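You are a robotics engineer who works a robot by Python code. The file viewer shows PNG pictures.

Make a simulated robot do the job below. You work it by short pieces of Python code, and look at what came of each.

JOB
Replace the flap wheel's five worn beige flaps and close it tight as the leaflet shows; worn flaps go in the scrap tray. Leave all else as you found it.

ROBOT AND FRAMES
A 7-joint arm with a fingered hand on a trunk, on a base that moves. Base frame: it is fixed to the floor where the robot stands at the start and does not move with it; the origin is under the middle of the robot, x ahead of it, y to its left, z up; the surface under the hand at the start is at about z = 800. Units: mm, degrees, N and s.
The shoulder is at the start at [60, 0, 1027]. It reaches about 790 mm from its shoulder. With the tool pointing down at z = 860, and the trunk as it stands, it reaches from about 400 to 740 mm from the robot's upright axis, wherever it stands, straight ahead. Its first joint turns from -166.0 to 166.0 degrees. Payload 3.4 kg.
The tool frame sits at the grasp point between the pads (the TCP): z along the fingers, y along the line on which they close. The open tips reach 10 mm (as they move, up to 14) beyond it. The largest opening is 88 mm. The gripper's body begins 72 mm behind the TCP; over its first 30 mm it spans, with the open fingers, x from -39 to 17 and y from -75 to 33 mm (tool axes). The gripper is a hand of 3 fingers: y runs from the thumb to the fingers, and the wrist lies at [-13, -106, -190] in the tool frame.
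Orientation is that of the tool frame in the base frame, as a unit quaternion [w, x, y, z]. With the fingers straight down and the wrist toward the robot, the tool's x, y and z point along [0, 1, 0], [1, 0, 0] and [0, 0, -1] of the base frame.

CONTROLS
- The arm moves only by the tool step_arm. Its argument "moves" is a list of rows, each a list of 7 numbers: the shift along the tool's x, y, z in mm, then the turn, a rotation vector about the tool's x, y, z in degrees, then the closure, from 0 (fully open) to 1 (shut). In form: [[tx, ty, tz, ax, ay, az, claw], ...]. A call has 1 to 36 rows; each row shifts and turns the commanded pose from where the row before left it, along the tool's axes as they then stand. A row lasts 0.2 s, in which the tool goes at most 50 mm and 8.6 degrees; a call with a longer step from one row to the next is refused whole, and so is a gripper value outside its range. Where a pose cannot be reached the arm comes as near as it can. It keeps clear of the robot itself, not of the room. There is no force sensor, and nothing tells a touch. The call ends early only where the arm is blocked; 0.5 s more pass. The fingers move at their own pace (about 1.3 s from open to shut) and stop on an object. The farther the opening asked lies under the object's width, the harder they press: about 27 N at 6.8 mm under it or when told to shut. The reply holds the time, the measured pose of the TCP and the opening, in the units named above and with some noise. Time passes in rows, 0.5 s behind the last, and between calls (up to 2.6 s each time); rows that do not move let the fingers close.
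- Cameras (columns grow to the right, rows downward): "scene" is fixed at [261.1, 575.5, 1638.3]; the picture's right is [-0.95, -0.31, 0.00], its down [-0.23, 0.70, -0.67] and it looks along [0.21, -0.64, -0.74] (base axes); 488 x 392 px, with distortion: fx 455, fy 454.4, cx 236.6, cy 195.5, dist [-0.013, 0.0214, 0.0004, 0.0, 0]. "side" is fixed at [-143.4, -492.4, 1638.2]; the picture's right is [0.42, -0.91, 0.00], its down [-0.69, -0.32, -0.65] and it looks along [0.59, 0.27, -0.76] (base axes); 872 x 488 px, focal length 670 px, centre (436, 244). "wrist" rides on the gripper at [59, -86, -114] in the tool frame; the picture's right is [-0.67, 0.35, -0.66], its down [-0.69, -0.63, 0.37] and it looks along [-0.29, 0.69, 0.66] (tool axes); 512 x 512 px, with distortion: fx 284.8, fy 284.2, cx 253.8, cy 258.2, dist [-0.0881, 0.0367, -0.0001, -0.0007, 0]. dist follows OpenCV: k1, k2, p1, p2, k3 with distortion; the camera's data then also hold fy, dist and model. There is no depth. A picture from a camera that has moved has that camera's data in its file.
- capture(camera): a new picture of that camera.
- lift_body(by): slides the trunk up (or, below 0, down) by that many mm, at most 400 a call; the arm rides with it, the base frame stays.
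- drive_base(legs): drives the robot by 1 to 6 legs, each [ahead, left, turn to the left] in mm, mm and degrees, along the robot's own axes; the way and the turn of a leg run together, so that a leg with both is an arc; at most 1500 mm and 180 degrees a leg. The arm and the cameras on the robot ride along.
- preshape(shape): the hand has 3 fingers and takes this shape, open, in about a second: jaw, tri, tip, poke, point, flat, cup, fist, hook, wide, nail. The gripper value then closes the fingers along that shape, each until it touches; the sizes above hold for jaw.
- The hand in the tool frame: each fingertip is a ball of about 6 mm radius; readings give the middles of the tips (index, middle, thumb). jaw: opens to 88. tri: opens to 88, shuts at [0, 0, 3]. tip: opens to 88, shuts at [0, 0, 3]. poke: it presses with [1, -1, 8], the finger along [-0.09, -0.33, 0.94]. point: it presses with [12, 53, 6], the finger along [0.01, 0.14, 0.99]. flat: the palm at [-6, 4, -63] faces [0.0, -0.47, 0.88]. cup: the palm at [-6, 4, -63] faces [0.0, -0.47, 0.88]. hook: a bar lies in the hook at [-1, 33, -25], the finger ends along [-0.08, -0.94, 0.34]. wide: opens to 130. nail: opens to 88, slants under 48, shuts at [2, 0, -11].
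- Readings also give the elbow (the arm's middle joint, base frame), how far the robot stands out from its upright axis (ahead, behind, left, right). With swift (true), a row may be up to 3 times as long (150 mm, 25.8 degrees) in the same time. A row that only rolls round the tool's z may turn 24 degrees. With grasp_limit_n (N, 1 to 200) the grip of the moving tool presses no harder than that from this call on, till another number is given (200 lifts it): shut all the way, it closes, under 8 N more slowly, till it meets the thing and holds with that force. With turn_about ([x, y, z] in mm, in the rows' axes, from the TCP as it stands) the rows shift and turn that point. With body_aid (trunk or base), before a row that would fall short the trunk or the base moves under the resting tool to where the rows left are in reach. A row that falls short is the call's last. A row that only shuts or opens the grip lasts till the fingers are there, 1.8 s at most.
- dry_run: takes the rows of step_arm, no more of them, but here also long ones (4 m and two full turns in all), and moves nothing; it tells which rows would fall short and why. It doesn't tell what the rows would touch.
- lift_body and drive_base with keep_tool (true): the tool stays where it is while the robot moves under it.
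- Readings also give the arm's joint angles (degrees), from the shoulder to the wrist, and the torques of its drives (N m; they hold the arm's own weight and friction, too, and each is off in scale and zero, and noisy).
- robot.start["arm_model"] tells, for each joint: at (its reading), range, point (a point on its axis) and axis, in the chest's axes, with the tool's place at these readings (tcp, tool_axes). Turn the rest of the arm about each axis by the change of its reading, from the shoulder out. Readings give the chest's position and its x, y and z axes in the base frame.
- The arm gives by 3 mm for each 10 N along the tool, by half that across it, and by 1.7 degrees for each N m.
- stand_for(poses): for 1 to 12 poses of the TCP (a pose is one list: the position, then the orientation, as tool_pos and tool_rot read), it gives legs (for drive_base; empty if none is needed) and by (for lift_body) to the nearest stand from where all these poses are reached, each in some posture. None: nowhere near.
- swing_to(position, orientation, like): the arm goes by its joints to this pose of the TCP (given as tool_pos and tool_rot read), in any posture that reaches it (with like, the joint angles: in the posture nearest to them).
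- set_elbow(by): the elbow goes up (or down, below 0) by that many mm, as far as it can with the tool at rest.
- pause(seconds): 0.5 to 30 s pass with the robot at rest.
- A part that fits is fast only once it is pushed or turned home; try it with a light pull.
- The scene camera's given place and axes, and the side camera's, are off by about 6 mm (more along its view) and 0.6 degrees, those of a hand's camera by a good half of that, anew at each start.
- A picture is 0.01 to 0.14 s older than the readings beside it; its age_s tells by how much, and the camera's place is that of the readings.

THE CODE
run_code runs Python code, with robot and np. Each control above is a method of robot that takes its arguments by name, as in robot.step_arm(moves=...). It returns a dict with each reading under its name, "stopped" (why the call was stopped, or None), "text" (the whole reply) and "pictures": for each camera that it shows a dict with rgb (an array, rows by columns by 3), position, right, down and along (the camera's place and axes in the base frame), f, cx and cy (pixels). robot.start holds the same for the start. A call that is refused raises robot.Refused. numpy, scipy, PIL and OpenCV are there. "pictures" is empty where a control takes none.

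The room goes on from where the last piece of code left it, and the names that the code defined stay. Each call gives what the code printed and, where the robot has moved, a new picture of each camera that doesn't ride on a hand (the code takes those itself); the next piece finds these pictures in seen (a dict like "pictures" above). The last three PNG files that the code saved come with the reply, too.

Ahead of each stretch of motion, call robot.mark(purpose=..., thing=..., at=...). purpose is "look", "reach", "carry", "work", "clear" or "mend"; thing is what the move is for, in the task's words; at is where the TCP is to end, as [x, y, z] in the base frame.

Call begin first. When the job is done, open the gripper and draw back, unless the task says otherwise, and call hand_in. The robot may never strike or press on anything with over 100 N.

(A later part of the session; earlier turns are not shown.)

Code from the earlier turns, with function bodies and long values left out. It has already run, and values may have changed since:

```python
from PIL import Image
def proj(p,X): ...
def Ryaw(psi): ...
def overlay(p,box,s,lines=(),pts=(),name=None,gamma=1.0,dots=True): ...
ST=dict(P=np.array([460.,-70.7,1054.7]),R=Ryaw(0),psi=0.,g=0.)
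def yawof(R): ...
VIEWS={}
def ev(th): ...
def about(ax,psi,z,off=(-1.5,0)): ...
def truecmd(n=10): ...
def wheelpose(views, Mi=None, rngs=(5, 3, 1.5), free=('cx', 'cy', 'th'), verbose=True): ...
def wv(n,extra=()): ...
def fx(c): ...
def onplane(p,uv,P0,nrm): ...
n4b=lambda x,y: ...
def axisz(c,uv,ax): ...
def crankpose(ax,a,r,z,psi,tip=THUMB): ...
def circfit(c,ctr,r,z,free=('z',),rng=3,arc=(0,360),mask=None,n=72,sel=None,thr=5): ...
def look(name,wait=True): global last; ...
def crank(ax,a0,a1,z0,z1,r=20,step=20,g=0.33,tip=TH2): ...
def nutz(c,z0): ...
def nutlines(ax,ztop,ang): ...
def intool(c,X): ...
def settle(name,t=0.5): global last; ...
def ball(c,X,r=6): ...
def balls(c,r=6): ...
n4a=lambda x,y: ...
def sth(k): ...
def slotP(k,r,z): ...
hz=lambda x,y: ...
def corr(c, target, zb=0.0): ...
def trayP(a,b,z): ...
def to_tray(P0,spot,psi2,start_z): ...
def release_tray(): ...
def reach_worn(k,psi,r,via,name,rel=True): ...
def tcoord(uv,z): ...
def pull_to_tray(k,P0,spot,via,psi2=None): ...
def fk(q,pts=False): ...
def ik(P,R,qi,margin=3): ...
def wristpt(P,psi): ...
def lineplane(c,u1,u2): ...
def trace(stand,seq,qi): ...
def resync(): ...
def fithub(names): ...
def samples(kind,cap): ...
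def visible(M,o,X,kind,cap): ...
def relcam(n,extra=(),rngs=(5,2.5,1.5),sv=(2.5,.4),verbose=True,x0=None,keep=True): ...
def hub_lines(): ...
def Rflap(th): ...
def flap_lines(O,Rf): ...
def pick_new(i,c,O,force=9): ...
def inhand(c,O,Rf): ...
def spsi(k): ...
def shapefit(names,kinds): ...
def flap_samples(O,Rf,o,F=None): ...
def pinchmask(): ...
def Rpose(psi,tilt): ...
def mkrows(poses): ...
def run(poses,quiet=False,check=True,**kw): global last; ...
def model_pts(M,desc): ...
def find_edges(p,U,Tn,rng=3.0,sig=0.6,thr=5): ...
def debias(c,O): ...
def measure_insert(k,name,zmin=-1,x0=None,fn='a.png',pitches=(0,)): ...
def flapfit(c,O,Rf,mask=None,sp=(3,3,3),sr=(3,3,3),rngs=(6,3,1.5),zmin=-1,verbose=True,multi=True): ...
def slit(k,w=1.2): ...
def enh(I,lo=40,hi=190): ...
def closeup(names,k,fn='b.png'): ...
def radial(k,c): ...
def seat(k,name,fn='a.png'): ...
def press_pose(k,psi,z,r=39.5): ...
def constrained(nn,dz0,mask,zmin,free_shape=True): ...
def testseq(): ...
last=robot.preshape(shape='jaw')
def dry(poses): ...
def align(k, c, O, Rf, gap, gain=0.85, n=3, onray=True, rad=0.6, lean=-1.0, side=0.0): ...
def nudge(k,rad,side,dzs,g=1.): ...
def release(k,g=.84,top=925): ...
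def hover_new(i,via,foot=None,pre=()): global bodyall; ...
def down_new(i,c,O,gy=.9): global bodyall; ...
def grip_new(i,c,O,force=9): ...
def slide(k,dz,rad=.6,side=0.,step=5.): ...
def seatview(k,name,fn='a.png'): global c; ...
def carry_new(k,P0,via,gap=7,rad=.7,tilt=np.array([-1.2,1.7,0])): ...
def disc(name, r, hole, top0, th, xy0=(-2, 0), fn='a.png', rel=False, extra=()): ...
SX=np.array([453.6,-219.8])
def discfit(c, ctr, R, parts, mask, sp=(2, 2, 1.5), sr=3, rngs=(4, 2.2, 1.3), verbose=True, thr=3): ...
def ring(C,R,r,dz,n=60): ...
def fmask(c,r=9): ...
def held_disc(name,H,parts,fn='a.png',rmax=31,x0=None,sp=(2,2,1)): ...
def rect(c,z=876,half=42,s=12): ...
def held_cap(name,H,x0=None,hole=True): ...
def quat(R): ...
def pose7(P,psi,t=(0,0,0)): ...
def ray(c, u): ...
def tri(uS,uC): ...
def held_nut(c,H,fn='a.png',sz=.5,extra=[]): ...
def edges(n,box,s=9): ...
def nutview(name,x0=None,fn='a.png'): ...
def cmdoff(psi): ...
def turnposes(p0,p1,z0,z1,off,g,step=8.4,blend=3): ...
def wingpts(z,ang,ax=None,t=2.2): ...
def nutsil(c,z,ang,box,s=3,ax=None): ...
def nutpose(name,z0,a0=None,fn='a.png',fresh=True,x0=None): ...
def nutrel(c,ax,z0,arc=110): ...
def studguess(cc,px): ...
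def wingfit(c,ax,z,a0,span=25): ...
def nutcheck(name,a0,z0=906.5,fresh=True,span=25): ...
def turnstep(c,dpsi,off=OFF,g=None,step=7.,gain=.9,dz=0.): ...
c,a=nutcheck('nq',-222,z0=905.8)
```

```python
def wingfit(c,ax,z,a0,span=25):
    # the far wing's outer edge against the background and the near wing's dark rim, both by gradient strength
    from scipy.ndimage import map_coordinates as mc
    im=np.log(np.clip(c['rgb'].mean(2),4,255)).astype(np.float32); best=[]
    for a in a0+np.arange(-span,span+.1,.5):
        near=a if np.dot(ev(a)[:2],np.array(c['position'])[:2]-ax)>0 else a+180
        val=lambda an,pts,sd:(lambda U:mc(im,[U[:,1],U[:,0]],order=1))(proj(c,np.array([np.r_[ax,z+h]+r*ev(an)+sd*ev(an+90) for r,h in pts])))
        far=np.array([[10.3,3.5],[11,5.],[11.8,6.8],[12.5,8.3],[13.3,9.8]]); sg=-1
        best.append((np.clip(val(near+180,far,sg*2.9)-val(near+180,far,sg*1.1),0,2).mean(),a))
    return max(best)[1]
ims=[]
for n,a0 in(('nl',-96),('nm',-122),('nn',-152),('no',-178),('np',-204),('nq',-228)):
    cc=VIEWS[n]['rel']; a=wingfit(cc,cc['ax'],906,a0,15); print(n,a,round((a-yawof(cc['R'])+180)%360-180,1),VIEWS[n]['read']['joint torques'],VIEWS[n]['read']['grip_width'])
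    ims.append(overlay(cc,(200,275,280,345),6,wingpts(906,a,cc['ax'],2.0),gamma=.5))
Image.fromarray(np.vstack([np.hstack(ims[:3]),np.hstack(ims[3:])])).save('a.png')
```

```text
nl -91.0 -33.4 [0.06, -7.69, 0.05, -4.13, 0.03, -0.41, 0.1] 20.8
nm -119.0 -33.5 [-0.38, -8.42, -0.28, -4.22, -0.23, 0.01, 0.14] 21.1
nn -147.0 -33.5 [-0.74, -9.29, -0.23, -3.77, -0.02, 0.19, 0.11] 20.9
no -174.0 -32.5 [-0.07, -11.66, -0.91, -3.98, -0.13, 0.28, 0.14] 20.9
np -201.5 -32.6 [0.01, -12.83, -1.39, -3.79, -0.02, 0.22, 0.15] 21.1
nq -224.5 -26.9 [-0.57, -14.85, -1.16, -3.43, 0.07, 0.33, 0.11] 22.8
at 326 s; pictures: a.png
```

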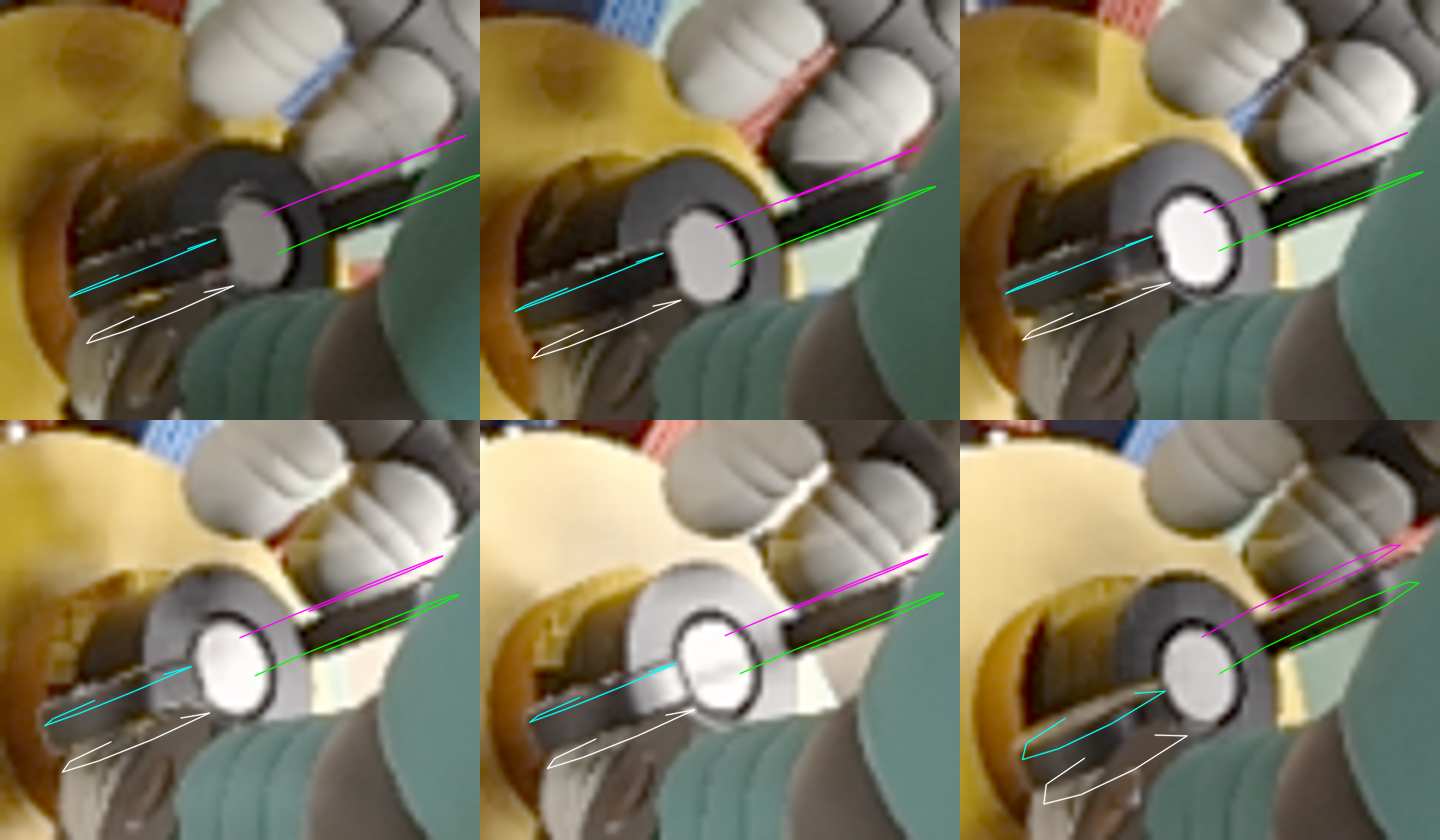

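```python
turnstep(c,-14,off=(-4.5,0),step=4.7)
c,a=nutcheck('nr',-228,z0=905.8,span=15)
print(last["joints allow a turn about the tool's z of"])
```

```text
t 327.6 pos [ 451.4 -219.2  910.3] err [ 1.3  -1.43 -0.6 ] rot err [-0.06  0.1   0.41] psi -212.0 w 22.6 stopped None
  tips [[4.7, 14.8, 2.8], [-7.2, 20.9, 3.3], [-2.4, -18.2, 2.1]] q [10.6, 44.9, -22.8, 70.9, 5.3, 102.8, 161.8] tau [-0.77, -15.25, -0.83, -3.38, 0.56, 0.63, 0.16]
nr hand true [ 450.08 -224.    911.03] yaw 148.78 true-read [ 0.6  -2.25  0.87  0.08 -0.    0.29] n 311 med 0.46 play [ 1.   0.6 -4.6 -0.1 -0.2  2.8  0.5  0.6  0.  -1.5 -0.3 -3.4]
{'x': 453.56, 'y': -219.69, 'r': 3.9, 'z': 905.6} n 28 med 0.32
axis in tool [-5.48 -0.75  5.43] wing -235.0 wing - hand -383.8
[30.0, -150.0]
at 328 s; pictures: scene, side, a.png
```

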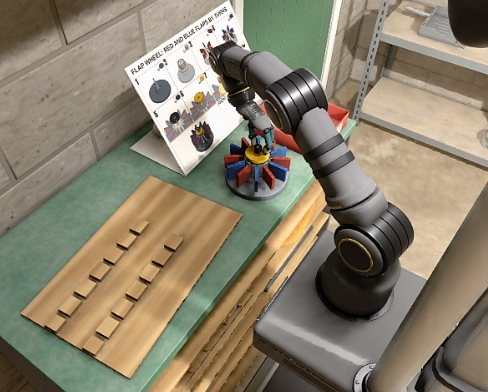

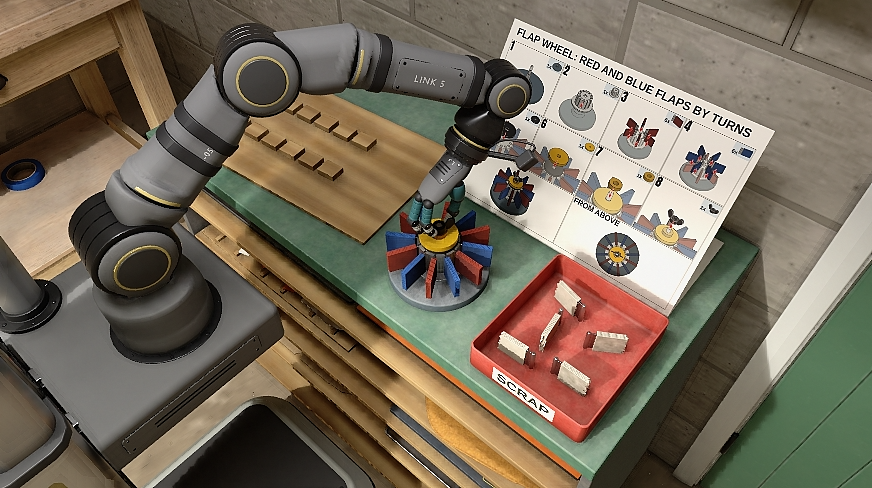

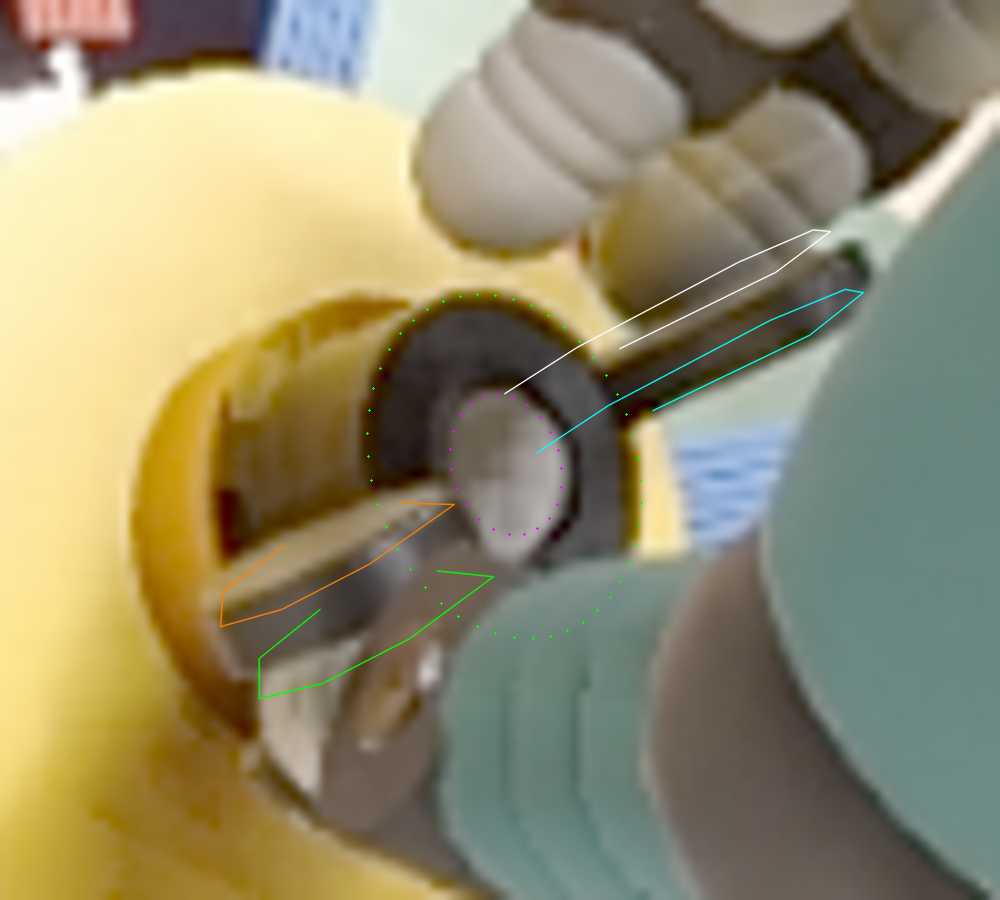

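```python
turnstep(c,-13,off=(-4.7,-.3),step=4.4,gain=.6)
c,a=nutcheck('ns',-240,z0=905.8,span=15)
print(last["joints allow a turn about the tool's z of"])
```

```text
t 328.8 pos [ 448.2 -219.7  911.3] err [-1.55 -2.97  0.4 ] rot err [-0.11 -0.04  0.28] psi -225.0 w 20.5 stopped None
  tips [[5.7, 13.8, 2.2], [-7.2, 20.9, 3.3], [-4.0, -18.1, 3.2]] q [12.8, 45.9, -24.1, 69.6, 12.4, 104.7, 171.0] tau [-1.38, -15.04, -0.31, -3.78, 1.0, 0.78, 0.19]
ns hand true [ 448.55 -222.98  911.17] yaw 135.67 true-read [-0.28 -2.59  0.05  0.04 -0.01  0.32] n 325 med 0.41 play [ 0.9  0.5 -4.6 -0.1  0.8  2.8  0.5  0.7  0.1 -1.3 -0.2 -3.3]
{'x': 453.76, 'y': -219.72, 'r': 3.9, 'z': 905.6} n 28 med 0.15
axis in tool [-5.97 -1.44  5.58] wing -244.0 wing - hand -379.7
[20.0, -160.0]
at 329 s; pictures: scene, side, a.png
```

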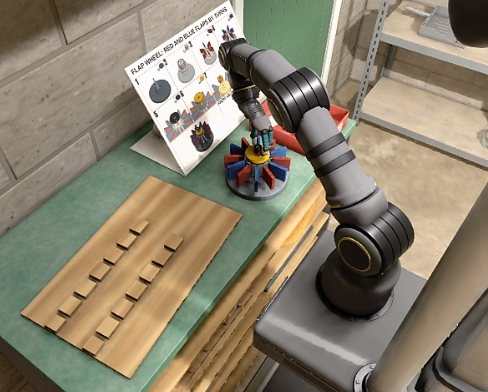

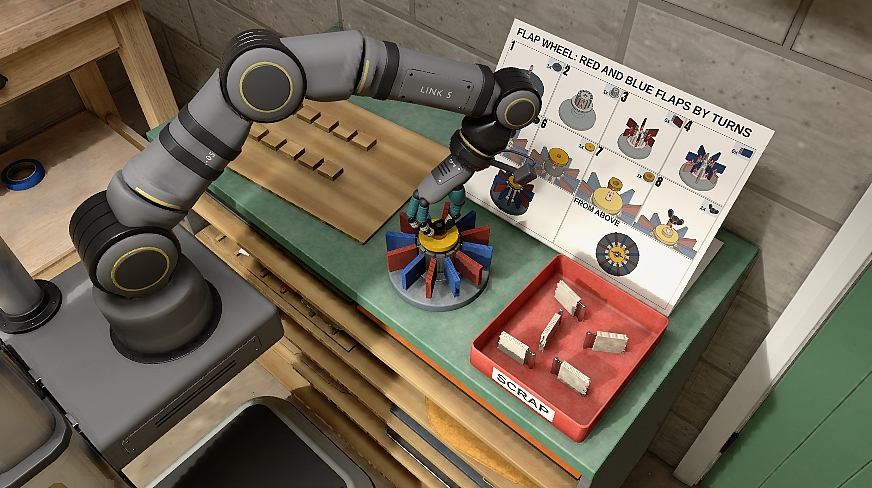

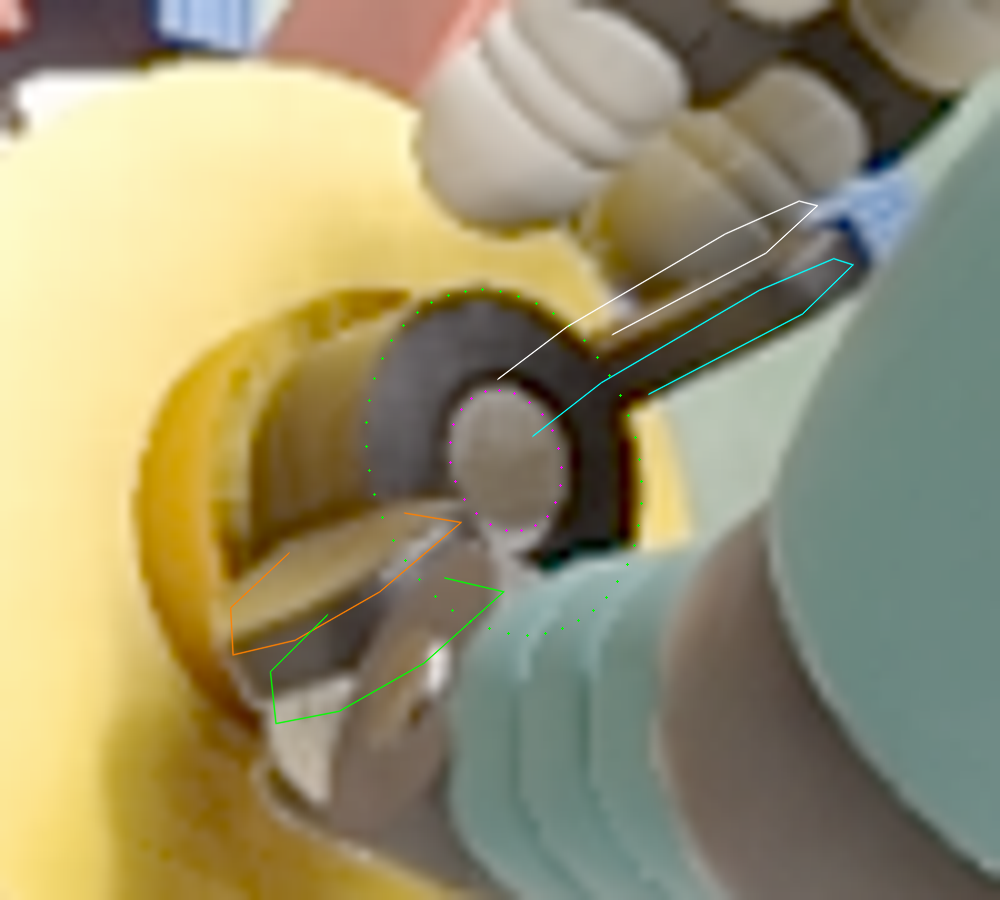

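```python
turnstep(c,-13,off=(-5.2,-1.0),step=4.4,gain=.7)
c,a=nutcheck('nt',-250,z0=905.8,span=15)
print(last["joints allow a turn about the tool's z of"])
```

```text
t 330.0 pos [ 452.6 -214.9  909.5] err [ 2.81  0.54 -1.4 ] rot err [0.  0.  0.3] psi -238.0 w 23.3 stopped None
  tips [[5.2, 16.0, 2.7], [-9.6, 18.4, 2.2], [-2.7, -18.5, 3.1]] q [3.4, 51.9, -45.4, 69.7, 31.5, 108.9, 172.7] tau [1.13, -14.37, -5.17, -2.56, -0.76, 0.54, 0.25]
nt hand true [ 452.37 -218.1   910.59] yaw 122.73 true-read [ 0.15 -2.77  0.92  0.09  0.05  0.33] n 305 med 0.39 play [ 1.   0.4 -4.6 -0.1  1.   2.6  0.4  0.5  0.1 -1.3 -0.2 -3.3]
{'x': 453.86, 'y': -219.57, 'r': 3.9, 'z': 905.6} n 30 med 0.3
axis in tool [-0.46 -2.04  4.99] wing -244.5 wing - hand -367.2
[10.0, -170.0]
at 330 s; pictures: scene, side, a.png
```

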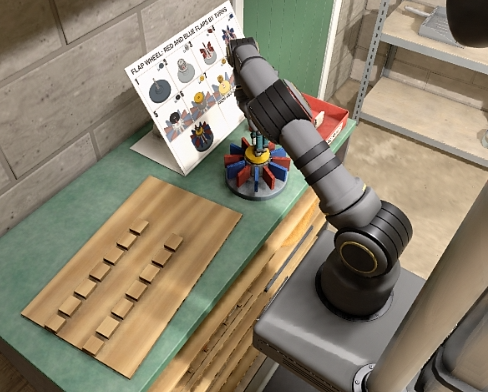

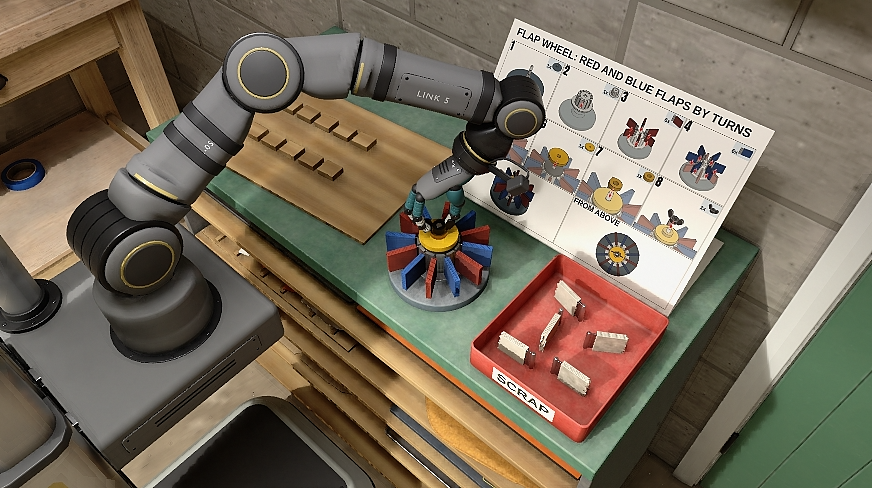

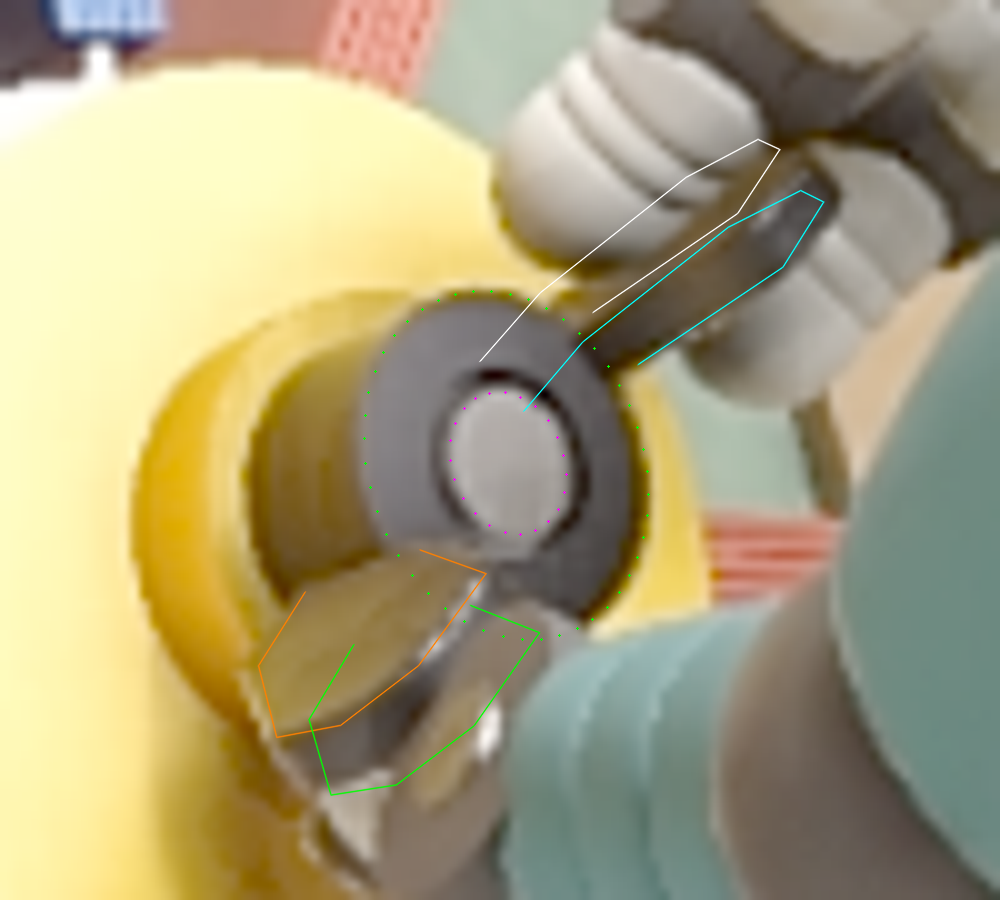

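```python
robot.mark(purpose='reach',thing='wing nut',at=list(about(SX,-14,907.2,(-3.5,0))))
P=ST['P']+[1.,0,0]; tg=about(SX,-14,907.6,(-3.5,0))+np.array([-.6,.9,0]); print(P,tg)
ps=[(P,-232,.15),(P,-232,.15)]
ps+=[(P,p_,.15) for p_ in np.linspace(-232,-64,15)[1:]]
ps+=[(P+(tg-P)*min(1,(i+1)/5),p_,g_) for i,(p_,g_) in enumerate(zip(np.linspace(-64,-14,8)[1:],[.15,.15,.15,.15,.2,.4,.58]))]
run(ps)
c,a=nutcheck('nu',-66,z0=905.7,span=20)
Image.fromarray(nutrel(c,c['ax'],905.8,arc=100)).save('b.png')
```

```text
[ 450.79 -215.44  910.9 ] [ 453.85 -215.5   907.6 ]
t 335.2 pos [ 453.8 -218.   906.2] err [-0.05 -2.5  -1.4 ] rot err [ 0.14 -0.18  0.19] psi -14.0 w 37.1 stopped None
  tips [[4.9, 23.8, 2.7], [-8.9, 24.1, 3.7], [-0.4, -23.0, 1.8]] q [16.8, 9.0, -24.8, 124.0, 59.5, 33.5, -90.8] tau [0.02, -9.03, -0.69, -3.48, 0.32, -0.07, 0.1]
nu hand true [ 455.13 -217.75  907.4 ] yaw -13.71 true-read [ 0.41 -0.42  0.37  0.   -0.11 -0.01] n 304 med 0.57 play [ 1.   0.3 -4.7  0.9  0.2  1.9 -0.6 -0.3 -0.6 -1.3 -0.2 -3.3]
{'x': 454.06, 'y': -220.18, 'r': 3.9, 'z': 905.6} n 30 med 0.09
axis in tool [-2.62 -0.47  1.79] wing -64.0 wing - hand -50.3
{'x': 454.06, 'y': -220.18, 'r': 3.9, 'z': 905.6} n 30 med 0.09
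{'x': 454.06, 'y': -220.18, 'r': 9.5, 'z': 906.33} n 34 med 0.59
{'x': 454.06, 'y': -220.18, 'r': 9.98, 'z': 905.65} n 62 med 0.37
at 335 s; pictures: scene, side, a.png, b.png
```

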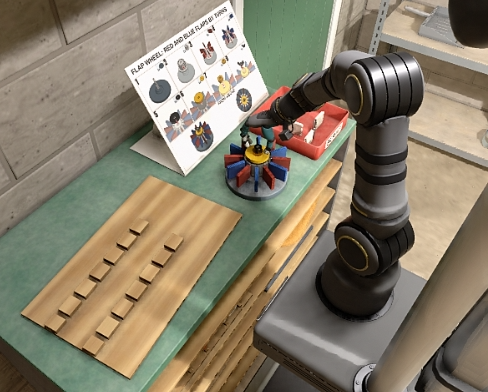

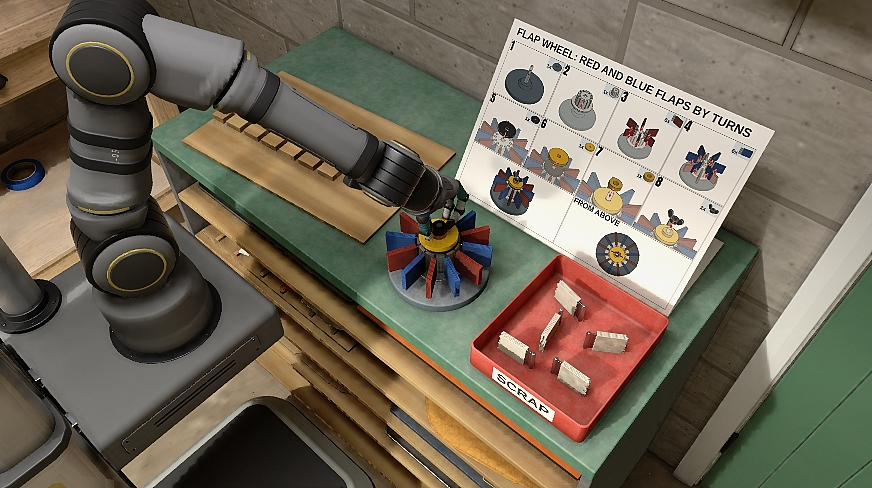

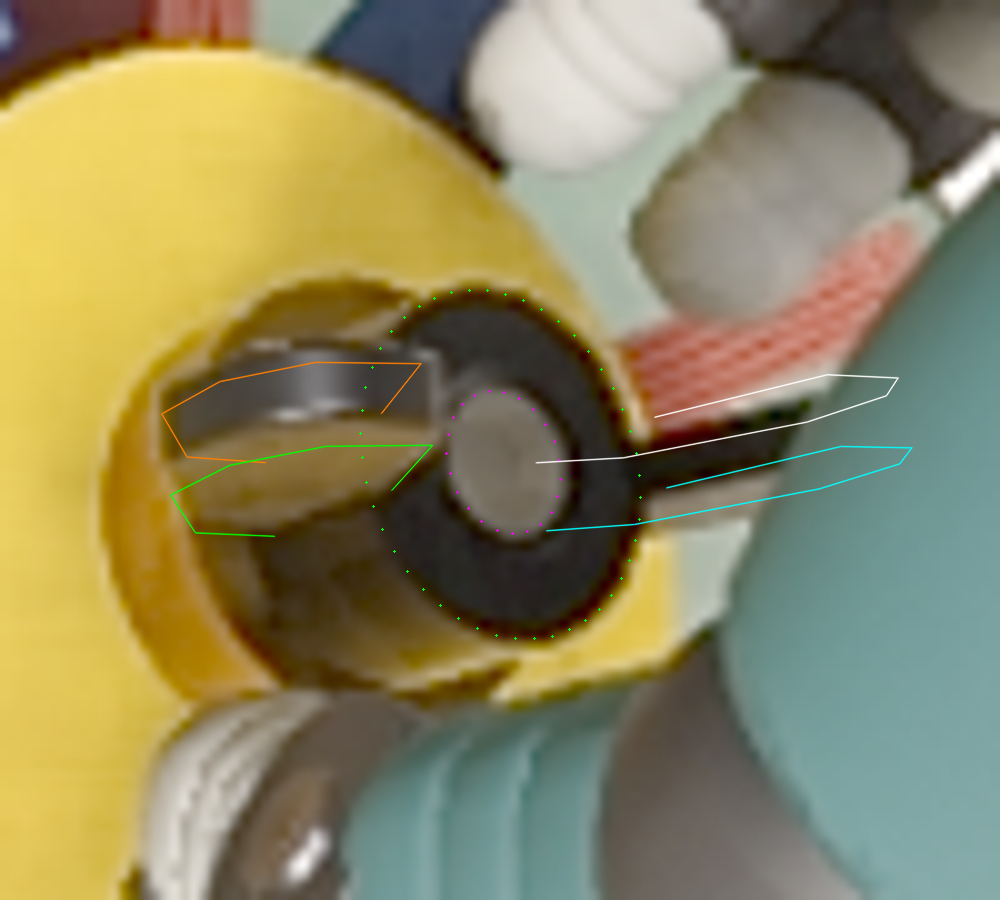

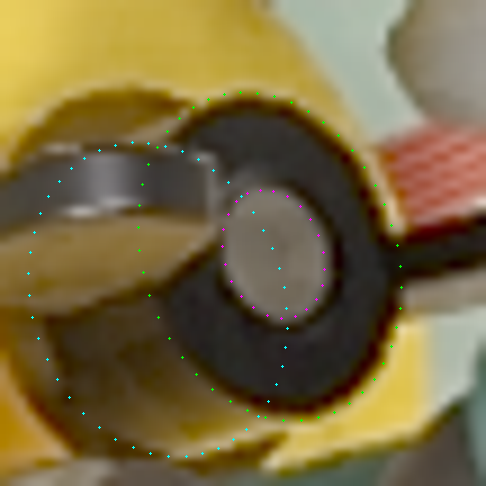

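```python
robot.mark(purpose='work',thing='wing nut',at=list(about(SX,-60,907.2,(-3.8,0))))
d=intool(c,np.r_[c['ax'],905.6])[:2]; axc=ST['P']+Ryaw(-14)@np.r_[d,0]; o=np.array([-3.7,-.6,0])
ps=[(axc-Ryaw(-18)@o,-18,.72),(axc-Ryaw(-18)@o,-18,1.)]+[(axc-Ryaw(p_)@o,p_,1.) for p_ in(-22,-26,-30,-34)]
run(ps,grasp_limit_n=13)
c,a=nutcheck('nv',-68,z0=905.7,span=15)
```

```text
t 337.8 pos [ 456.1 -213.5  906.6] err [ 0.77  1.7  -1.  ] rot err [ 0.15 -0.05  0.46] psi -34 w 8.7 stopped None
  tips [[5.9, 3.3, 2.7], [-9.0, 9.9, 3.1], [-2.0, -13.1, 0.7]] q [10.1, 4.4, -25.1, 129.2, 49.9, 16.9, -62.5] tau [1.71, -7.85, -2.66, -3.52, -0.14, -0.89, 0.05]
nv hand true [ 458.77 -215.61  907.14] yaw -33.37 true-read [ 0.96 -0.77  0.97  0.08  0.06  0.12] n 307 med 0.44 play [ 1.   0.3 -4.7  0.9  0.4  1.8 -0.7 -0.6 -0.6 -1.3 -0.2 -3.4]
{'x': 453.75, 'y': -220.32, 'r': 3.9, 'z': 905.6} n 23 med 0.23
axis in tool [-6.71 -1.6   1.51] wing -65.0 wing - hand -31.6
at 338 s; pictures: scene, side, a.png
```

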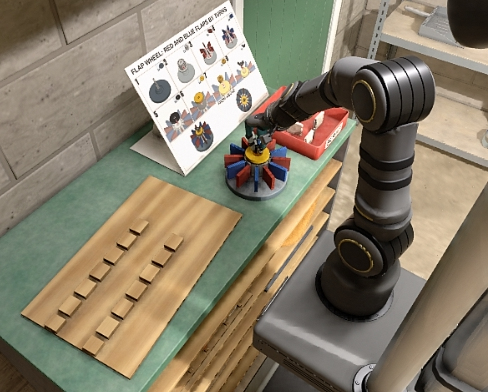

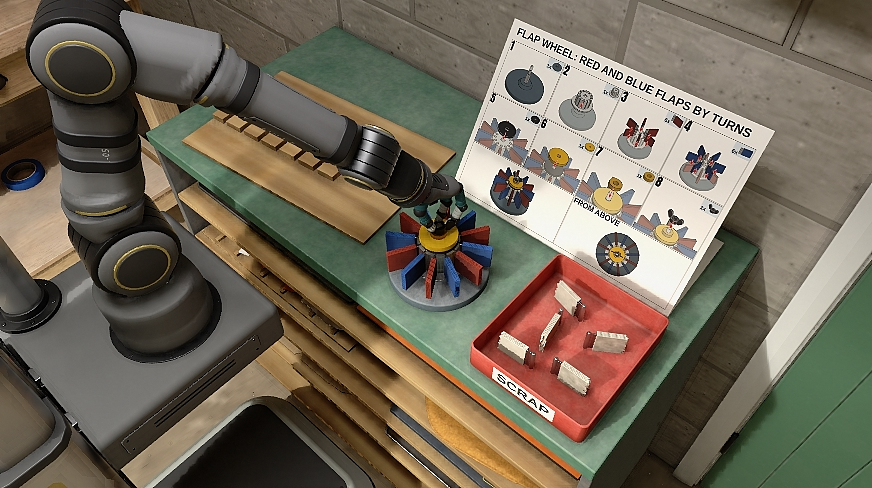

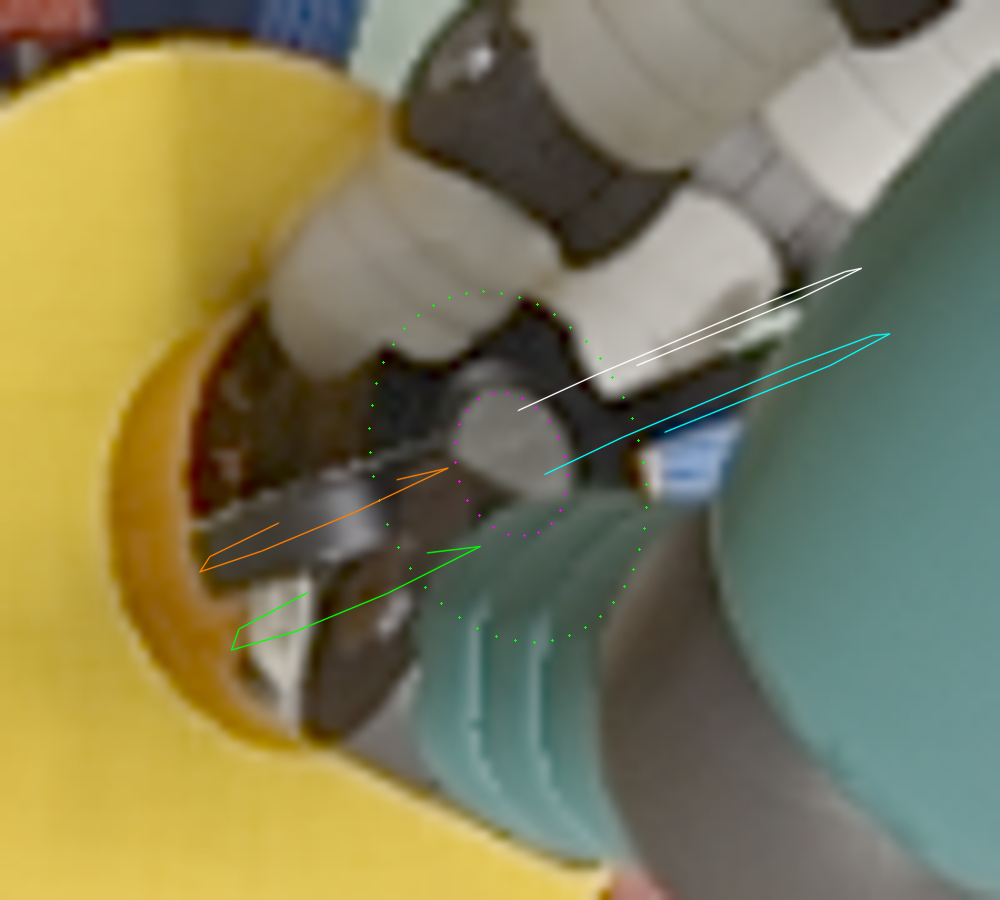

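```python
robot.mark(purpose='reach',thing='wing nut',at=list(about(SX,-53,910,(3,0))))
axc=np.r_[c['ax'],910.2]+np.array([-1.7,1.0,0])
at=lambda p_,o:axc-Ryaw(p_)@np.array([o[0],o[1],0])
ps=[(ST['P']+[0,-1,1],-34,.36),(ST['P']+[0,-1,1],-34,.36),(at(-40,(-1.5,0)),-40,.36),(at(-47,(1.5,0)),-47,.36),(at(-53,(3,0)),-53,.36)]
run(ps,grasp_limit_n=200)
c,a=nutcheck('nw',-68,z0=905.7,span=15)
```

```text
t 339.4 pos [ 449.6 -221.5  908.5] err [-0.05 -0.37 -1.7 ] rot err [ 0.07 -0.22  0.34] psi -53 w 56.7 stopped None
  tips [[5.8, 33.0, 4.1], [-10.2, 36.4, 3.0], [-0.6, -34.7, 2.4]] q [-10.0, 3.1, -40.3, 130.8, -9.3, 10.1, 14.8] tau [-0.34, -5.55, -0.6, -4.03, -0.05, -0.47, 0.11]
nw hand true [ 452.24 -223.56  909.15] yaw -52.59 true-read [ 0.39 -0.05 -0.27  0.08  0.06  0.2 ] n 287 med 0.44 play [ 0.9  0.2 -4.8  0.8  0.3  1.7 -0.7 -0.2 -0.6 -1.3 -0.4 -3.5]
{'x': 453.88, 'y': -220.29, 'r': 3.9, 'z': 905.6} n 30 med 0.16
axis in tool [ 3.29 -1.59  3.56] wing -70.5 wing - hand -17.9
at 339 s; pictures: scene, side, a.png
```

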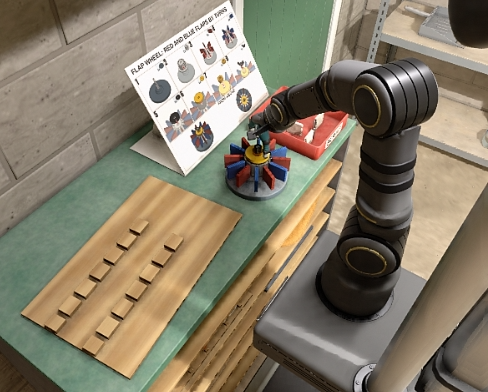

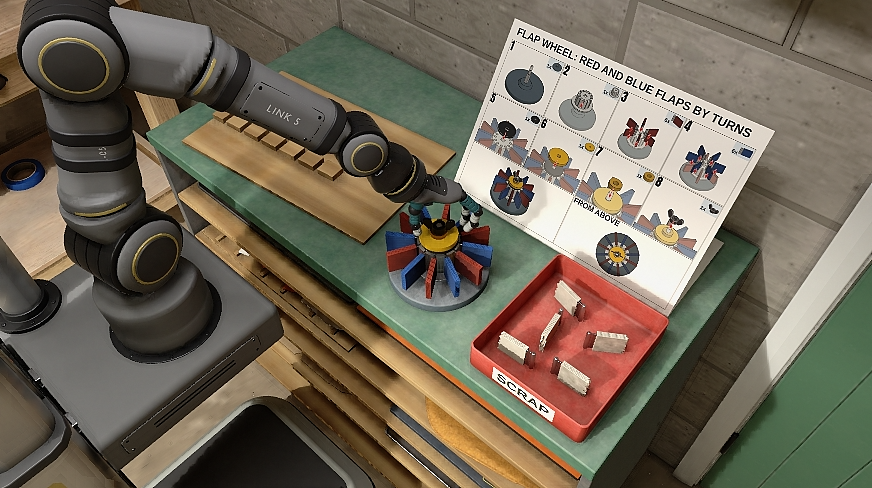

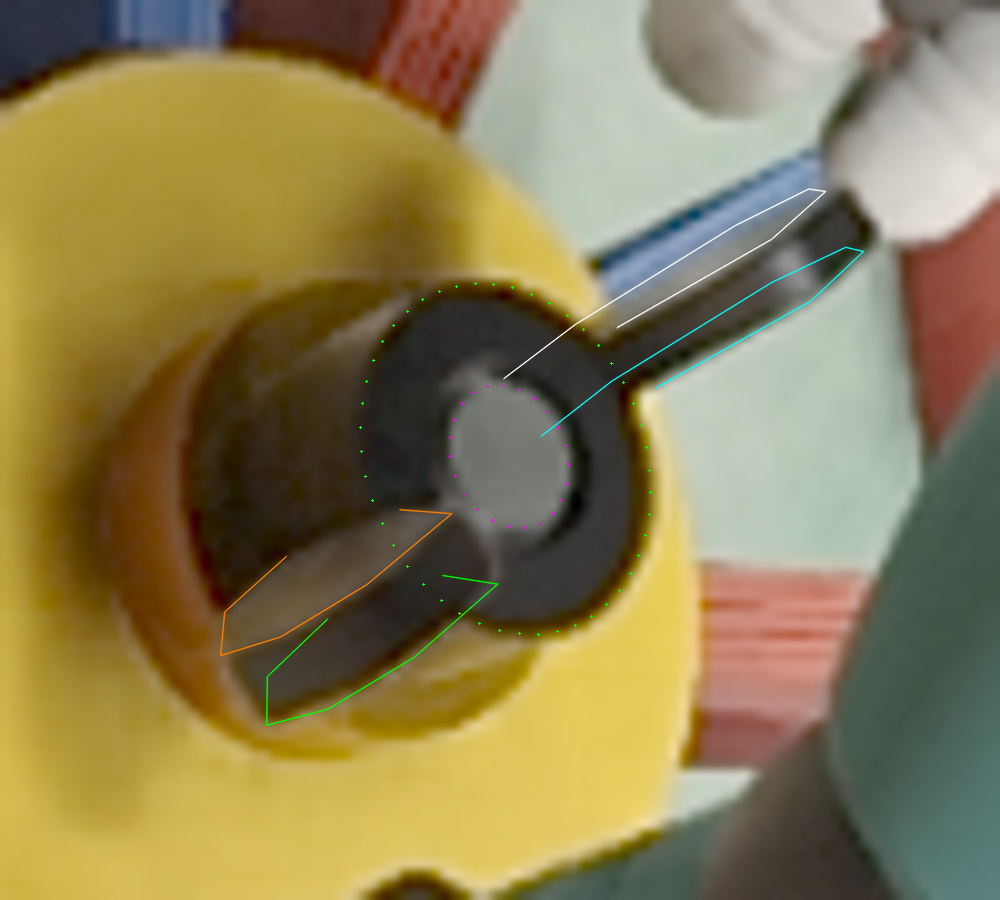

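```python
robot.mark(purpose='work',thing='wing nut',at=list(about(SX,-100,910,(3,0))))
d=intool(c,np.r_[c['ax'],905.6])[:2]; axc=ST['P']+Ryaw(-53)@np.r_[d,0]+[0,0,.6]
at=lambda p_,o:axc-Ryaw(p_)@np.array([o[0],o[1],0])
o=(3.2,-.2)
run([(at(-57.5,o),-57.5,.55),(at(-57.5,o),-57.5,.75),(at(-62,o),-62,.75),(at(-67,o),-67,.75),(at(-72,o),-72,.75)])
c,a=nutcheck('nx',-72,z0=905.7,span=12)
```

```text
t 342.4 pos [ 450.5 -220.4  912.1] err [ 2.16 -1.34  1.3 ] rot err [-0.02  0.11  0.53] psi -72 w 19.8 stopped None
  tips [[6.0, 15.2, 1.4], [-9.6, 12.8, 3.7], [-2.9, -8.5, -0.4]] q [-25.8, 4.7, -49.7, 129.1, -44.7, 21.5, 70.2] tau [1.87, -2.8, -2.78, -1.06, -0.22, 1.15, 0.0]
nx hand true [ 453.07 -221.44  912.66] yaw -71.31 true-read [ 1.4  -0.93 -0.83  0.19  0.    0.2 ] n 303 med 0.43 play [ 0.7  0.1 -4.8  0.9  0.3  1.7 -0.6 -0.2 -0.6 -1.6 -0.5 -3.5]
{'x': 453.58, 'y': -220.38, 'r': 3.9, 'z': 905.6} n 20 med 0.13
axis in tool [ 0.83 -0.81  7.06] wing -75.0 wing - hand -3.7
at 342 s; pictures: scene, side, a.png
```

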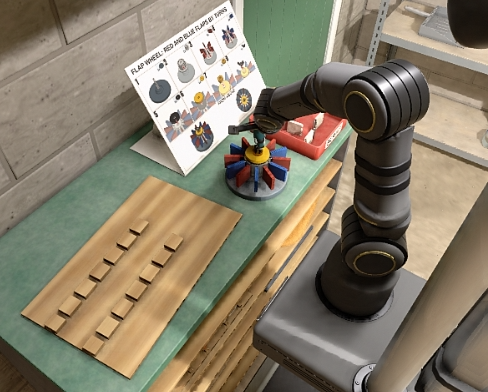

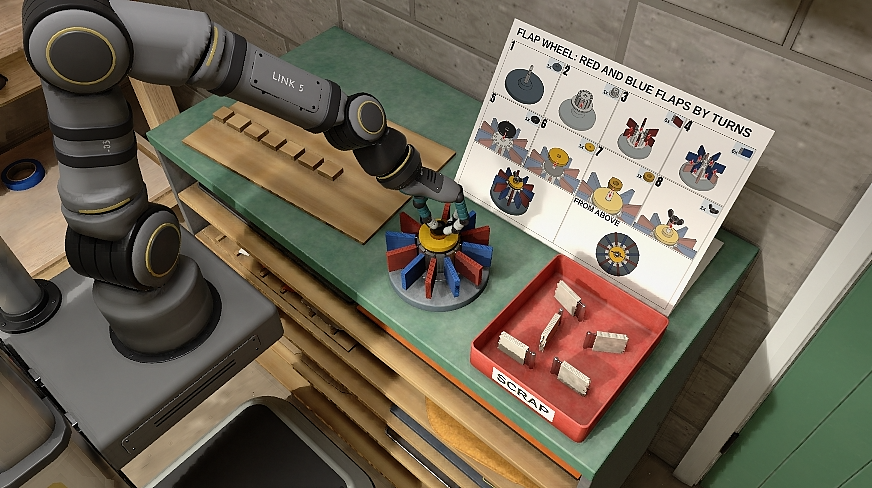

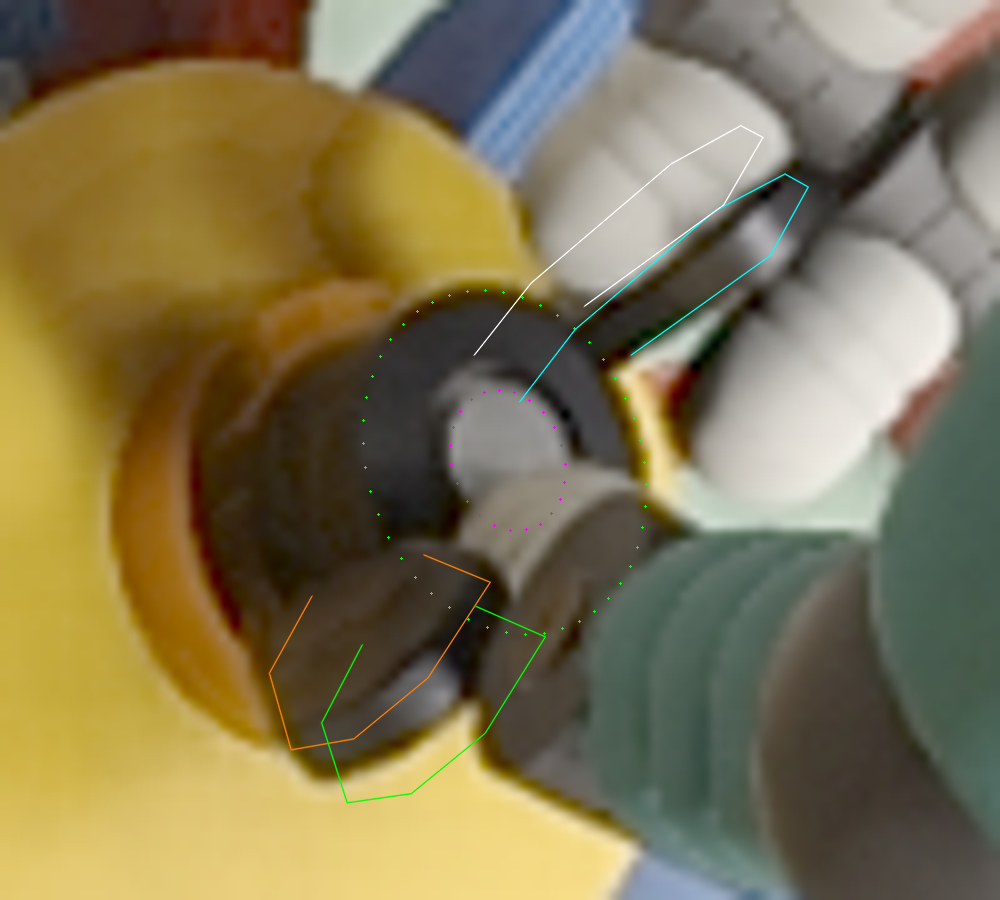

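```python
robot.mark(purpose='mend',thing='wing nut',at=list(about(SX,-68,908.5,(3,0))))
P=ST['P']+ST['R']@np.array([-1.0,-1.0,0])
run([(P+[0,0,3],-70,.70),(P+[0,0,5],-68,.70),(P+[0,0,5],-68,.70),(P+[0,0,1.5],-68,.70),(P+[0,0,-1.8],-68,.70)])
c,a=nutcheck('ny',-76,z0=905.7,span=12)
```

```text
t 343.8 pos [ 449.7 -218.6  910.4] err [ 2.62 -0.18  1.4 ] rot err [-0.2  -0.16  0.26] psi -68 w 26.5 stopped None
  tips [[4.1, 19.2, 2.9], [-8.9, 19.8, 2.6], [-0.1, -21.1, 3.3]] q [-24.8, 3.8, -49.8, 130.4, -44.8, 18.3, 66.3] tau [1.99, -3.23, -2.53, -1.97, -0.28, 0.78, 0.02]
ny hand true [ 451.95 -220.38  910.91] yaw -67.54 true-read [ 1.61 -0.41  1.91  0.15  0.17  0.13] n 296 med 0.43 play [ 0.8  0.2 -4.8  0.8  0.2  1.7 -0.6 -0.2 -0.6 -1.6 -0.4 -3.4]
{'x': 453.74, 'y': -220.34, 'r': 3.9, 'z': 905.6} n 30 med 0.18
axis in tool [1.66 0.65 5.31] wing -79.5 wing - hand -12.0
at 344 s; pictures: scene, side, a.png
```

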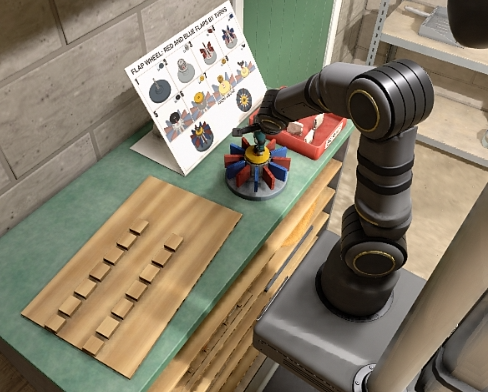

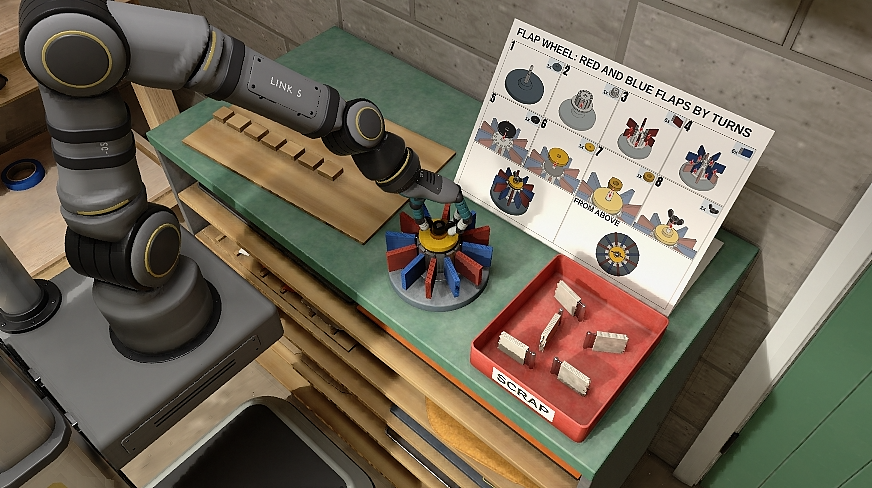

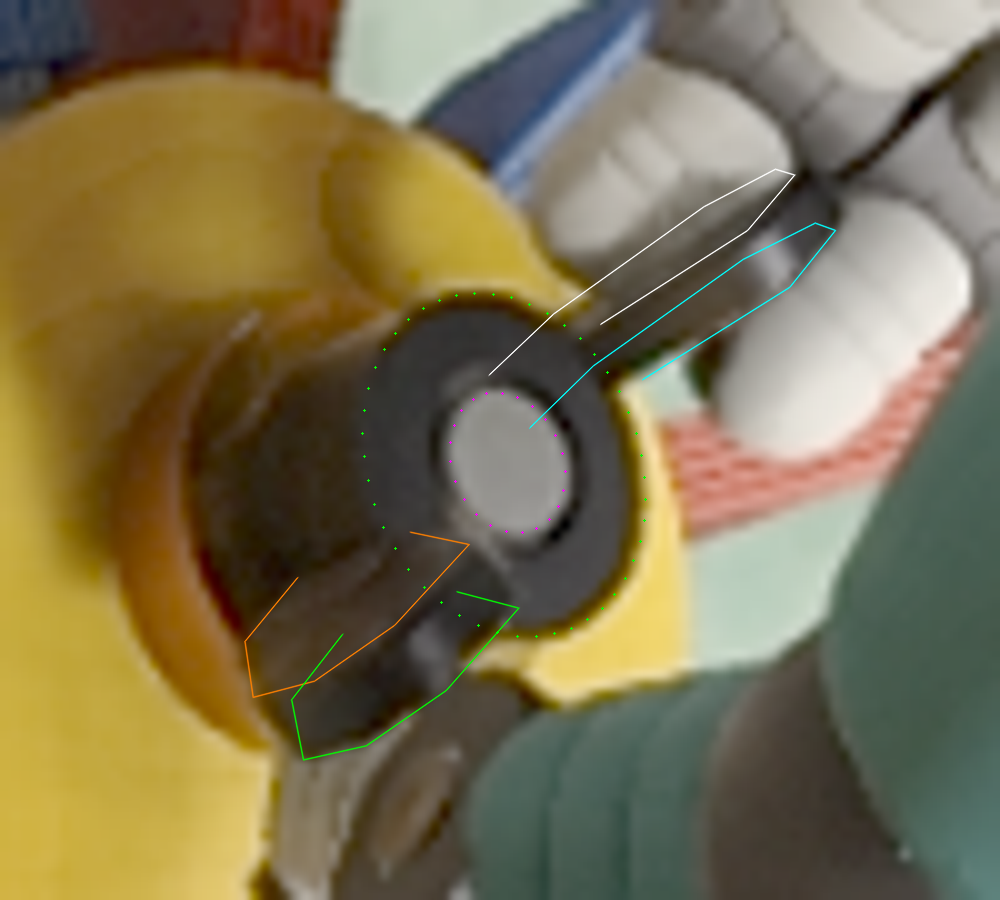

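```python
robot.mark(purpose='work',thing='wing nut',at=list(about(SX,-110,912,(2.5,0))))
d=intool(c,np.r_[c['ax'],905.6])[:2]; axc=ST['P']+Ryaw(-68)@np.r_[d,0]; axc[2]=912
o=(2.3,-.8)
run([(at(-69,o),-69,.74)]+[(at(p_,o),p_,.74) for p_ in(-73,-78,-83,-88,-93)])
c,a=nutcheck('nz',-85,z0=905.7,span=14)
```

```text
t 345.5 pos [ 451.2 -219.1  911.6] err [ 4.68 -0.02 -0.4 ] rot err [-0.12 -0.11  1.05] psi -93 w 19.7 stopped None
  tips [[8.1, 17.1, 2.8], [-8.9, 16.6, 3.4], [-6.3, -14.5, 2.6]] q [-29.3, 10.8, -49.1, 124.1, -41.9, 34.5, 89.5] tau [3.44, -4.72, -4.42, -1.11, -0.18, 2.24, 0.14]
nz hand true [ 453.8  -221.35  911.78] yaw -91.62 true-read [ 1.01 -0.94  0.52  0.1  -0.14  0.35] n 284 med 0.38 play [ 0.7  0.1 -4.9  0.6  0.   1.5 -0.6 -0.2 -0.6 -1.6 -0.3 -3.5]
{'x': 453.53, 'y': -220.29, 'r': 3.9, 'z': 905.6} n 30 med 0.07
axis in tool [-0.32 -1.03  6.18] wing -85.0 wing - hand 6.6
at 345 s; pictures: scene, side, a.png
```

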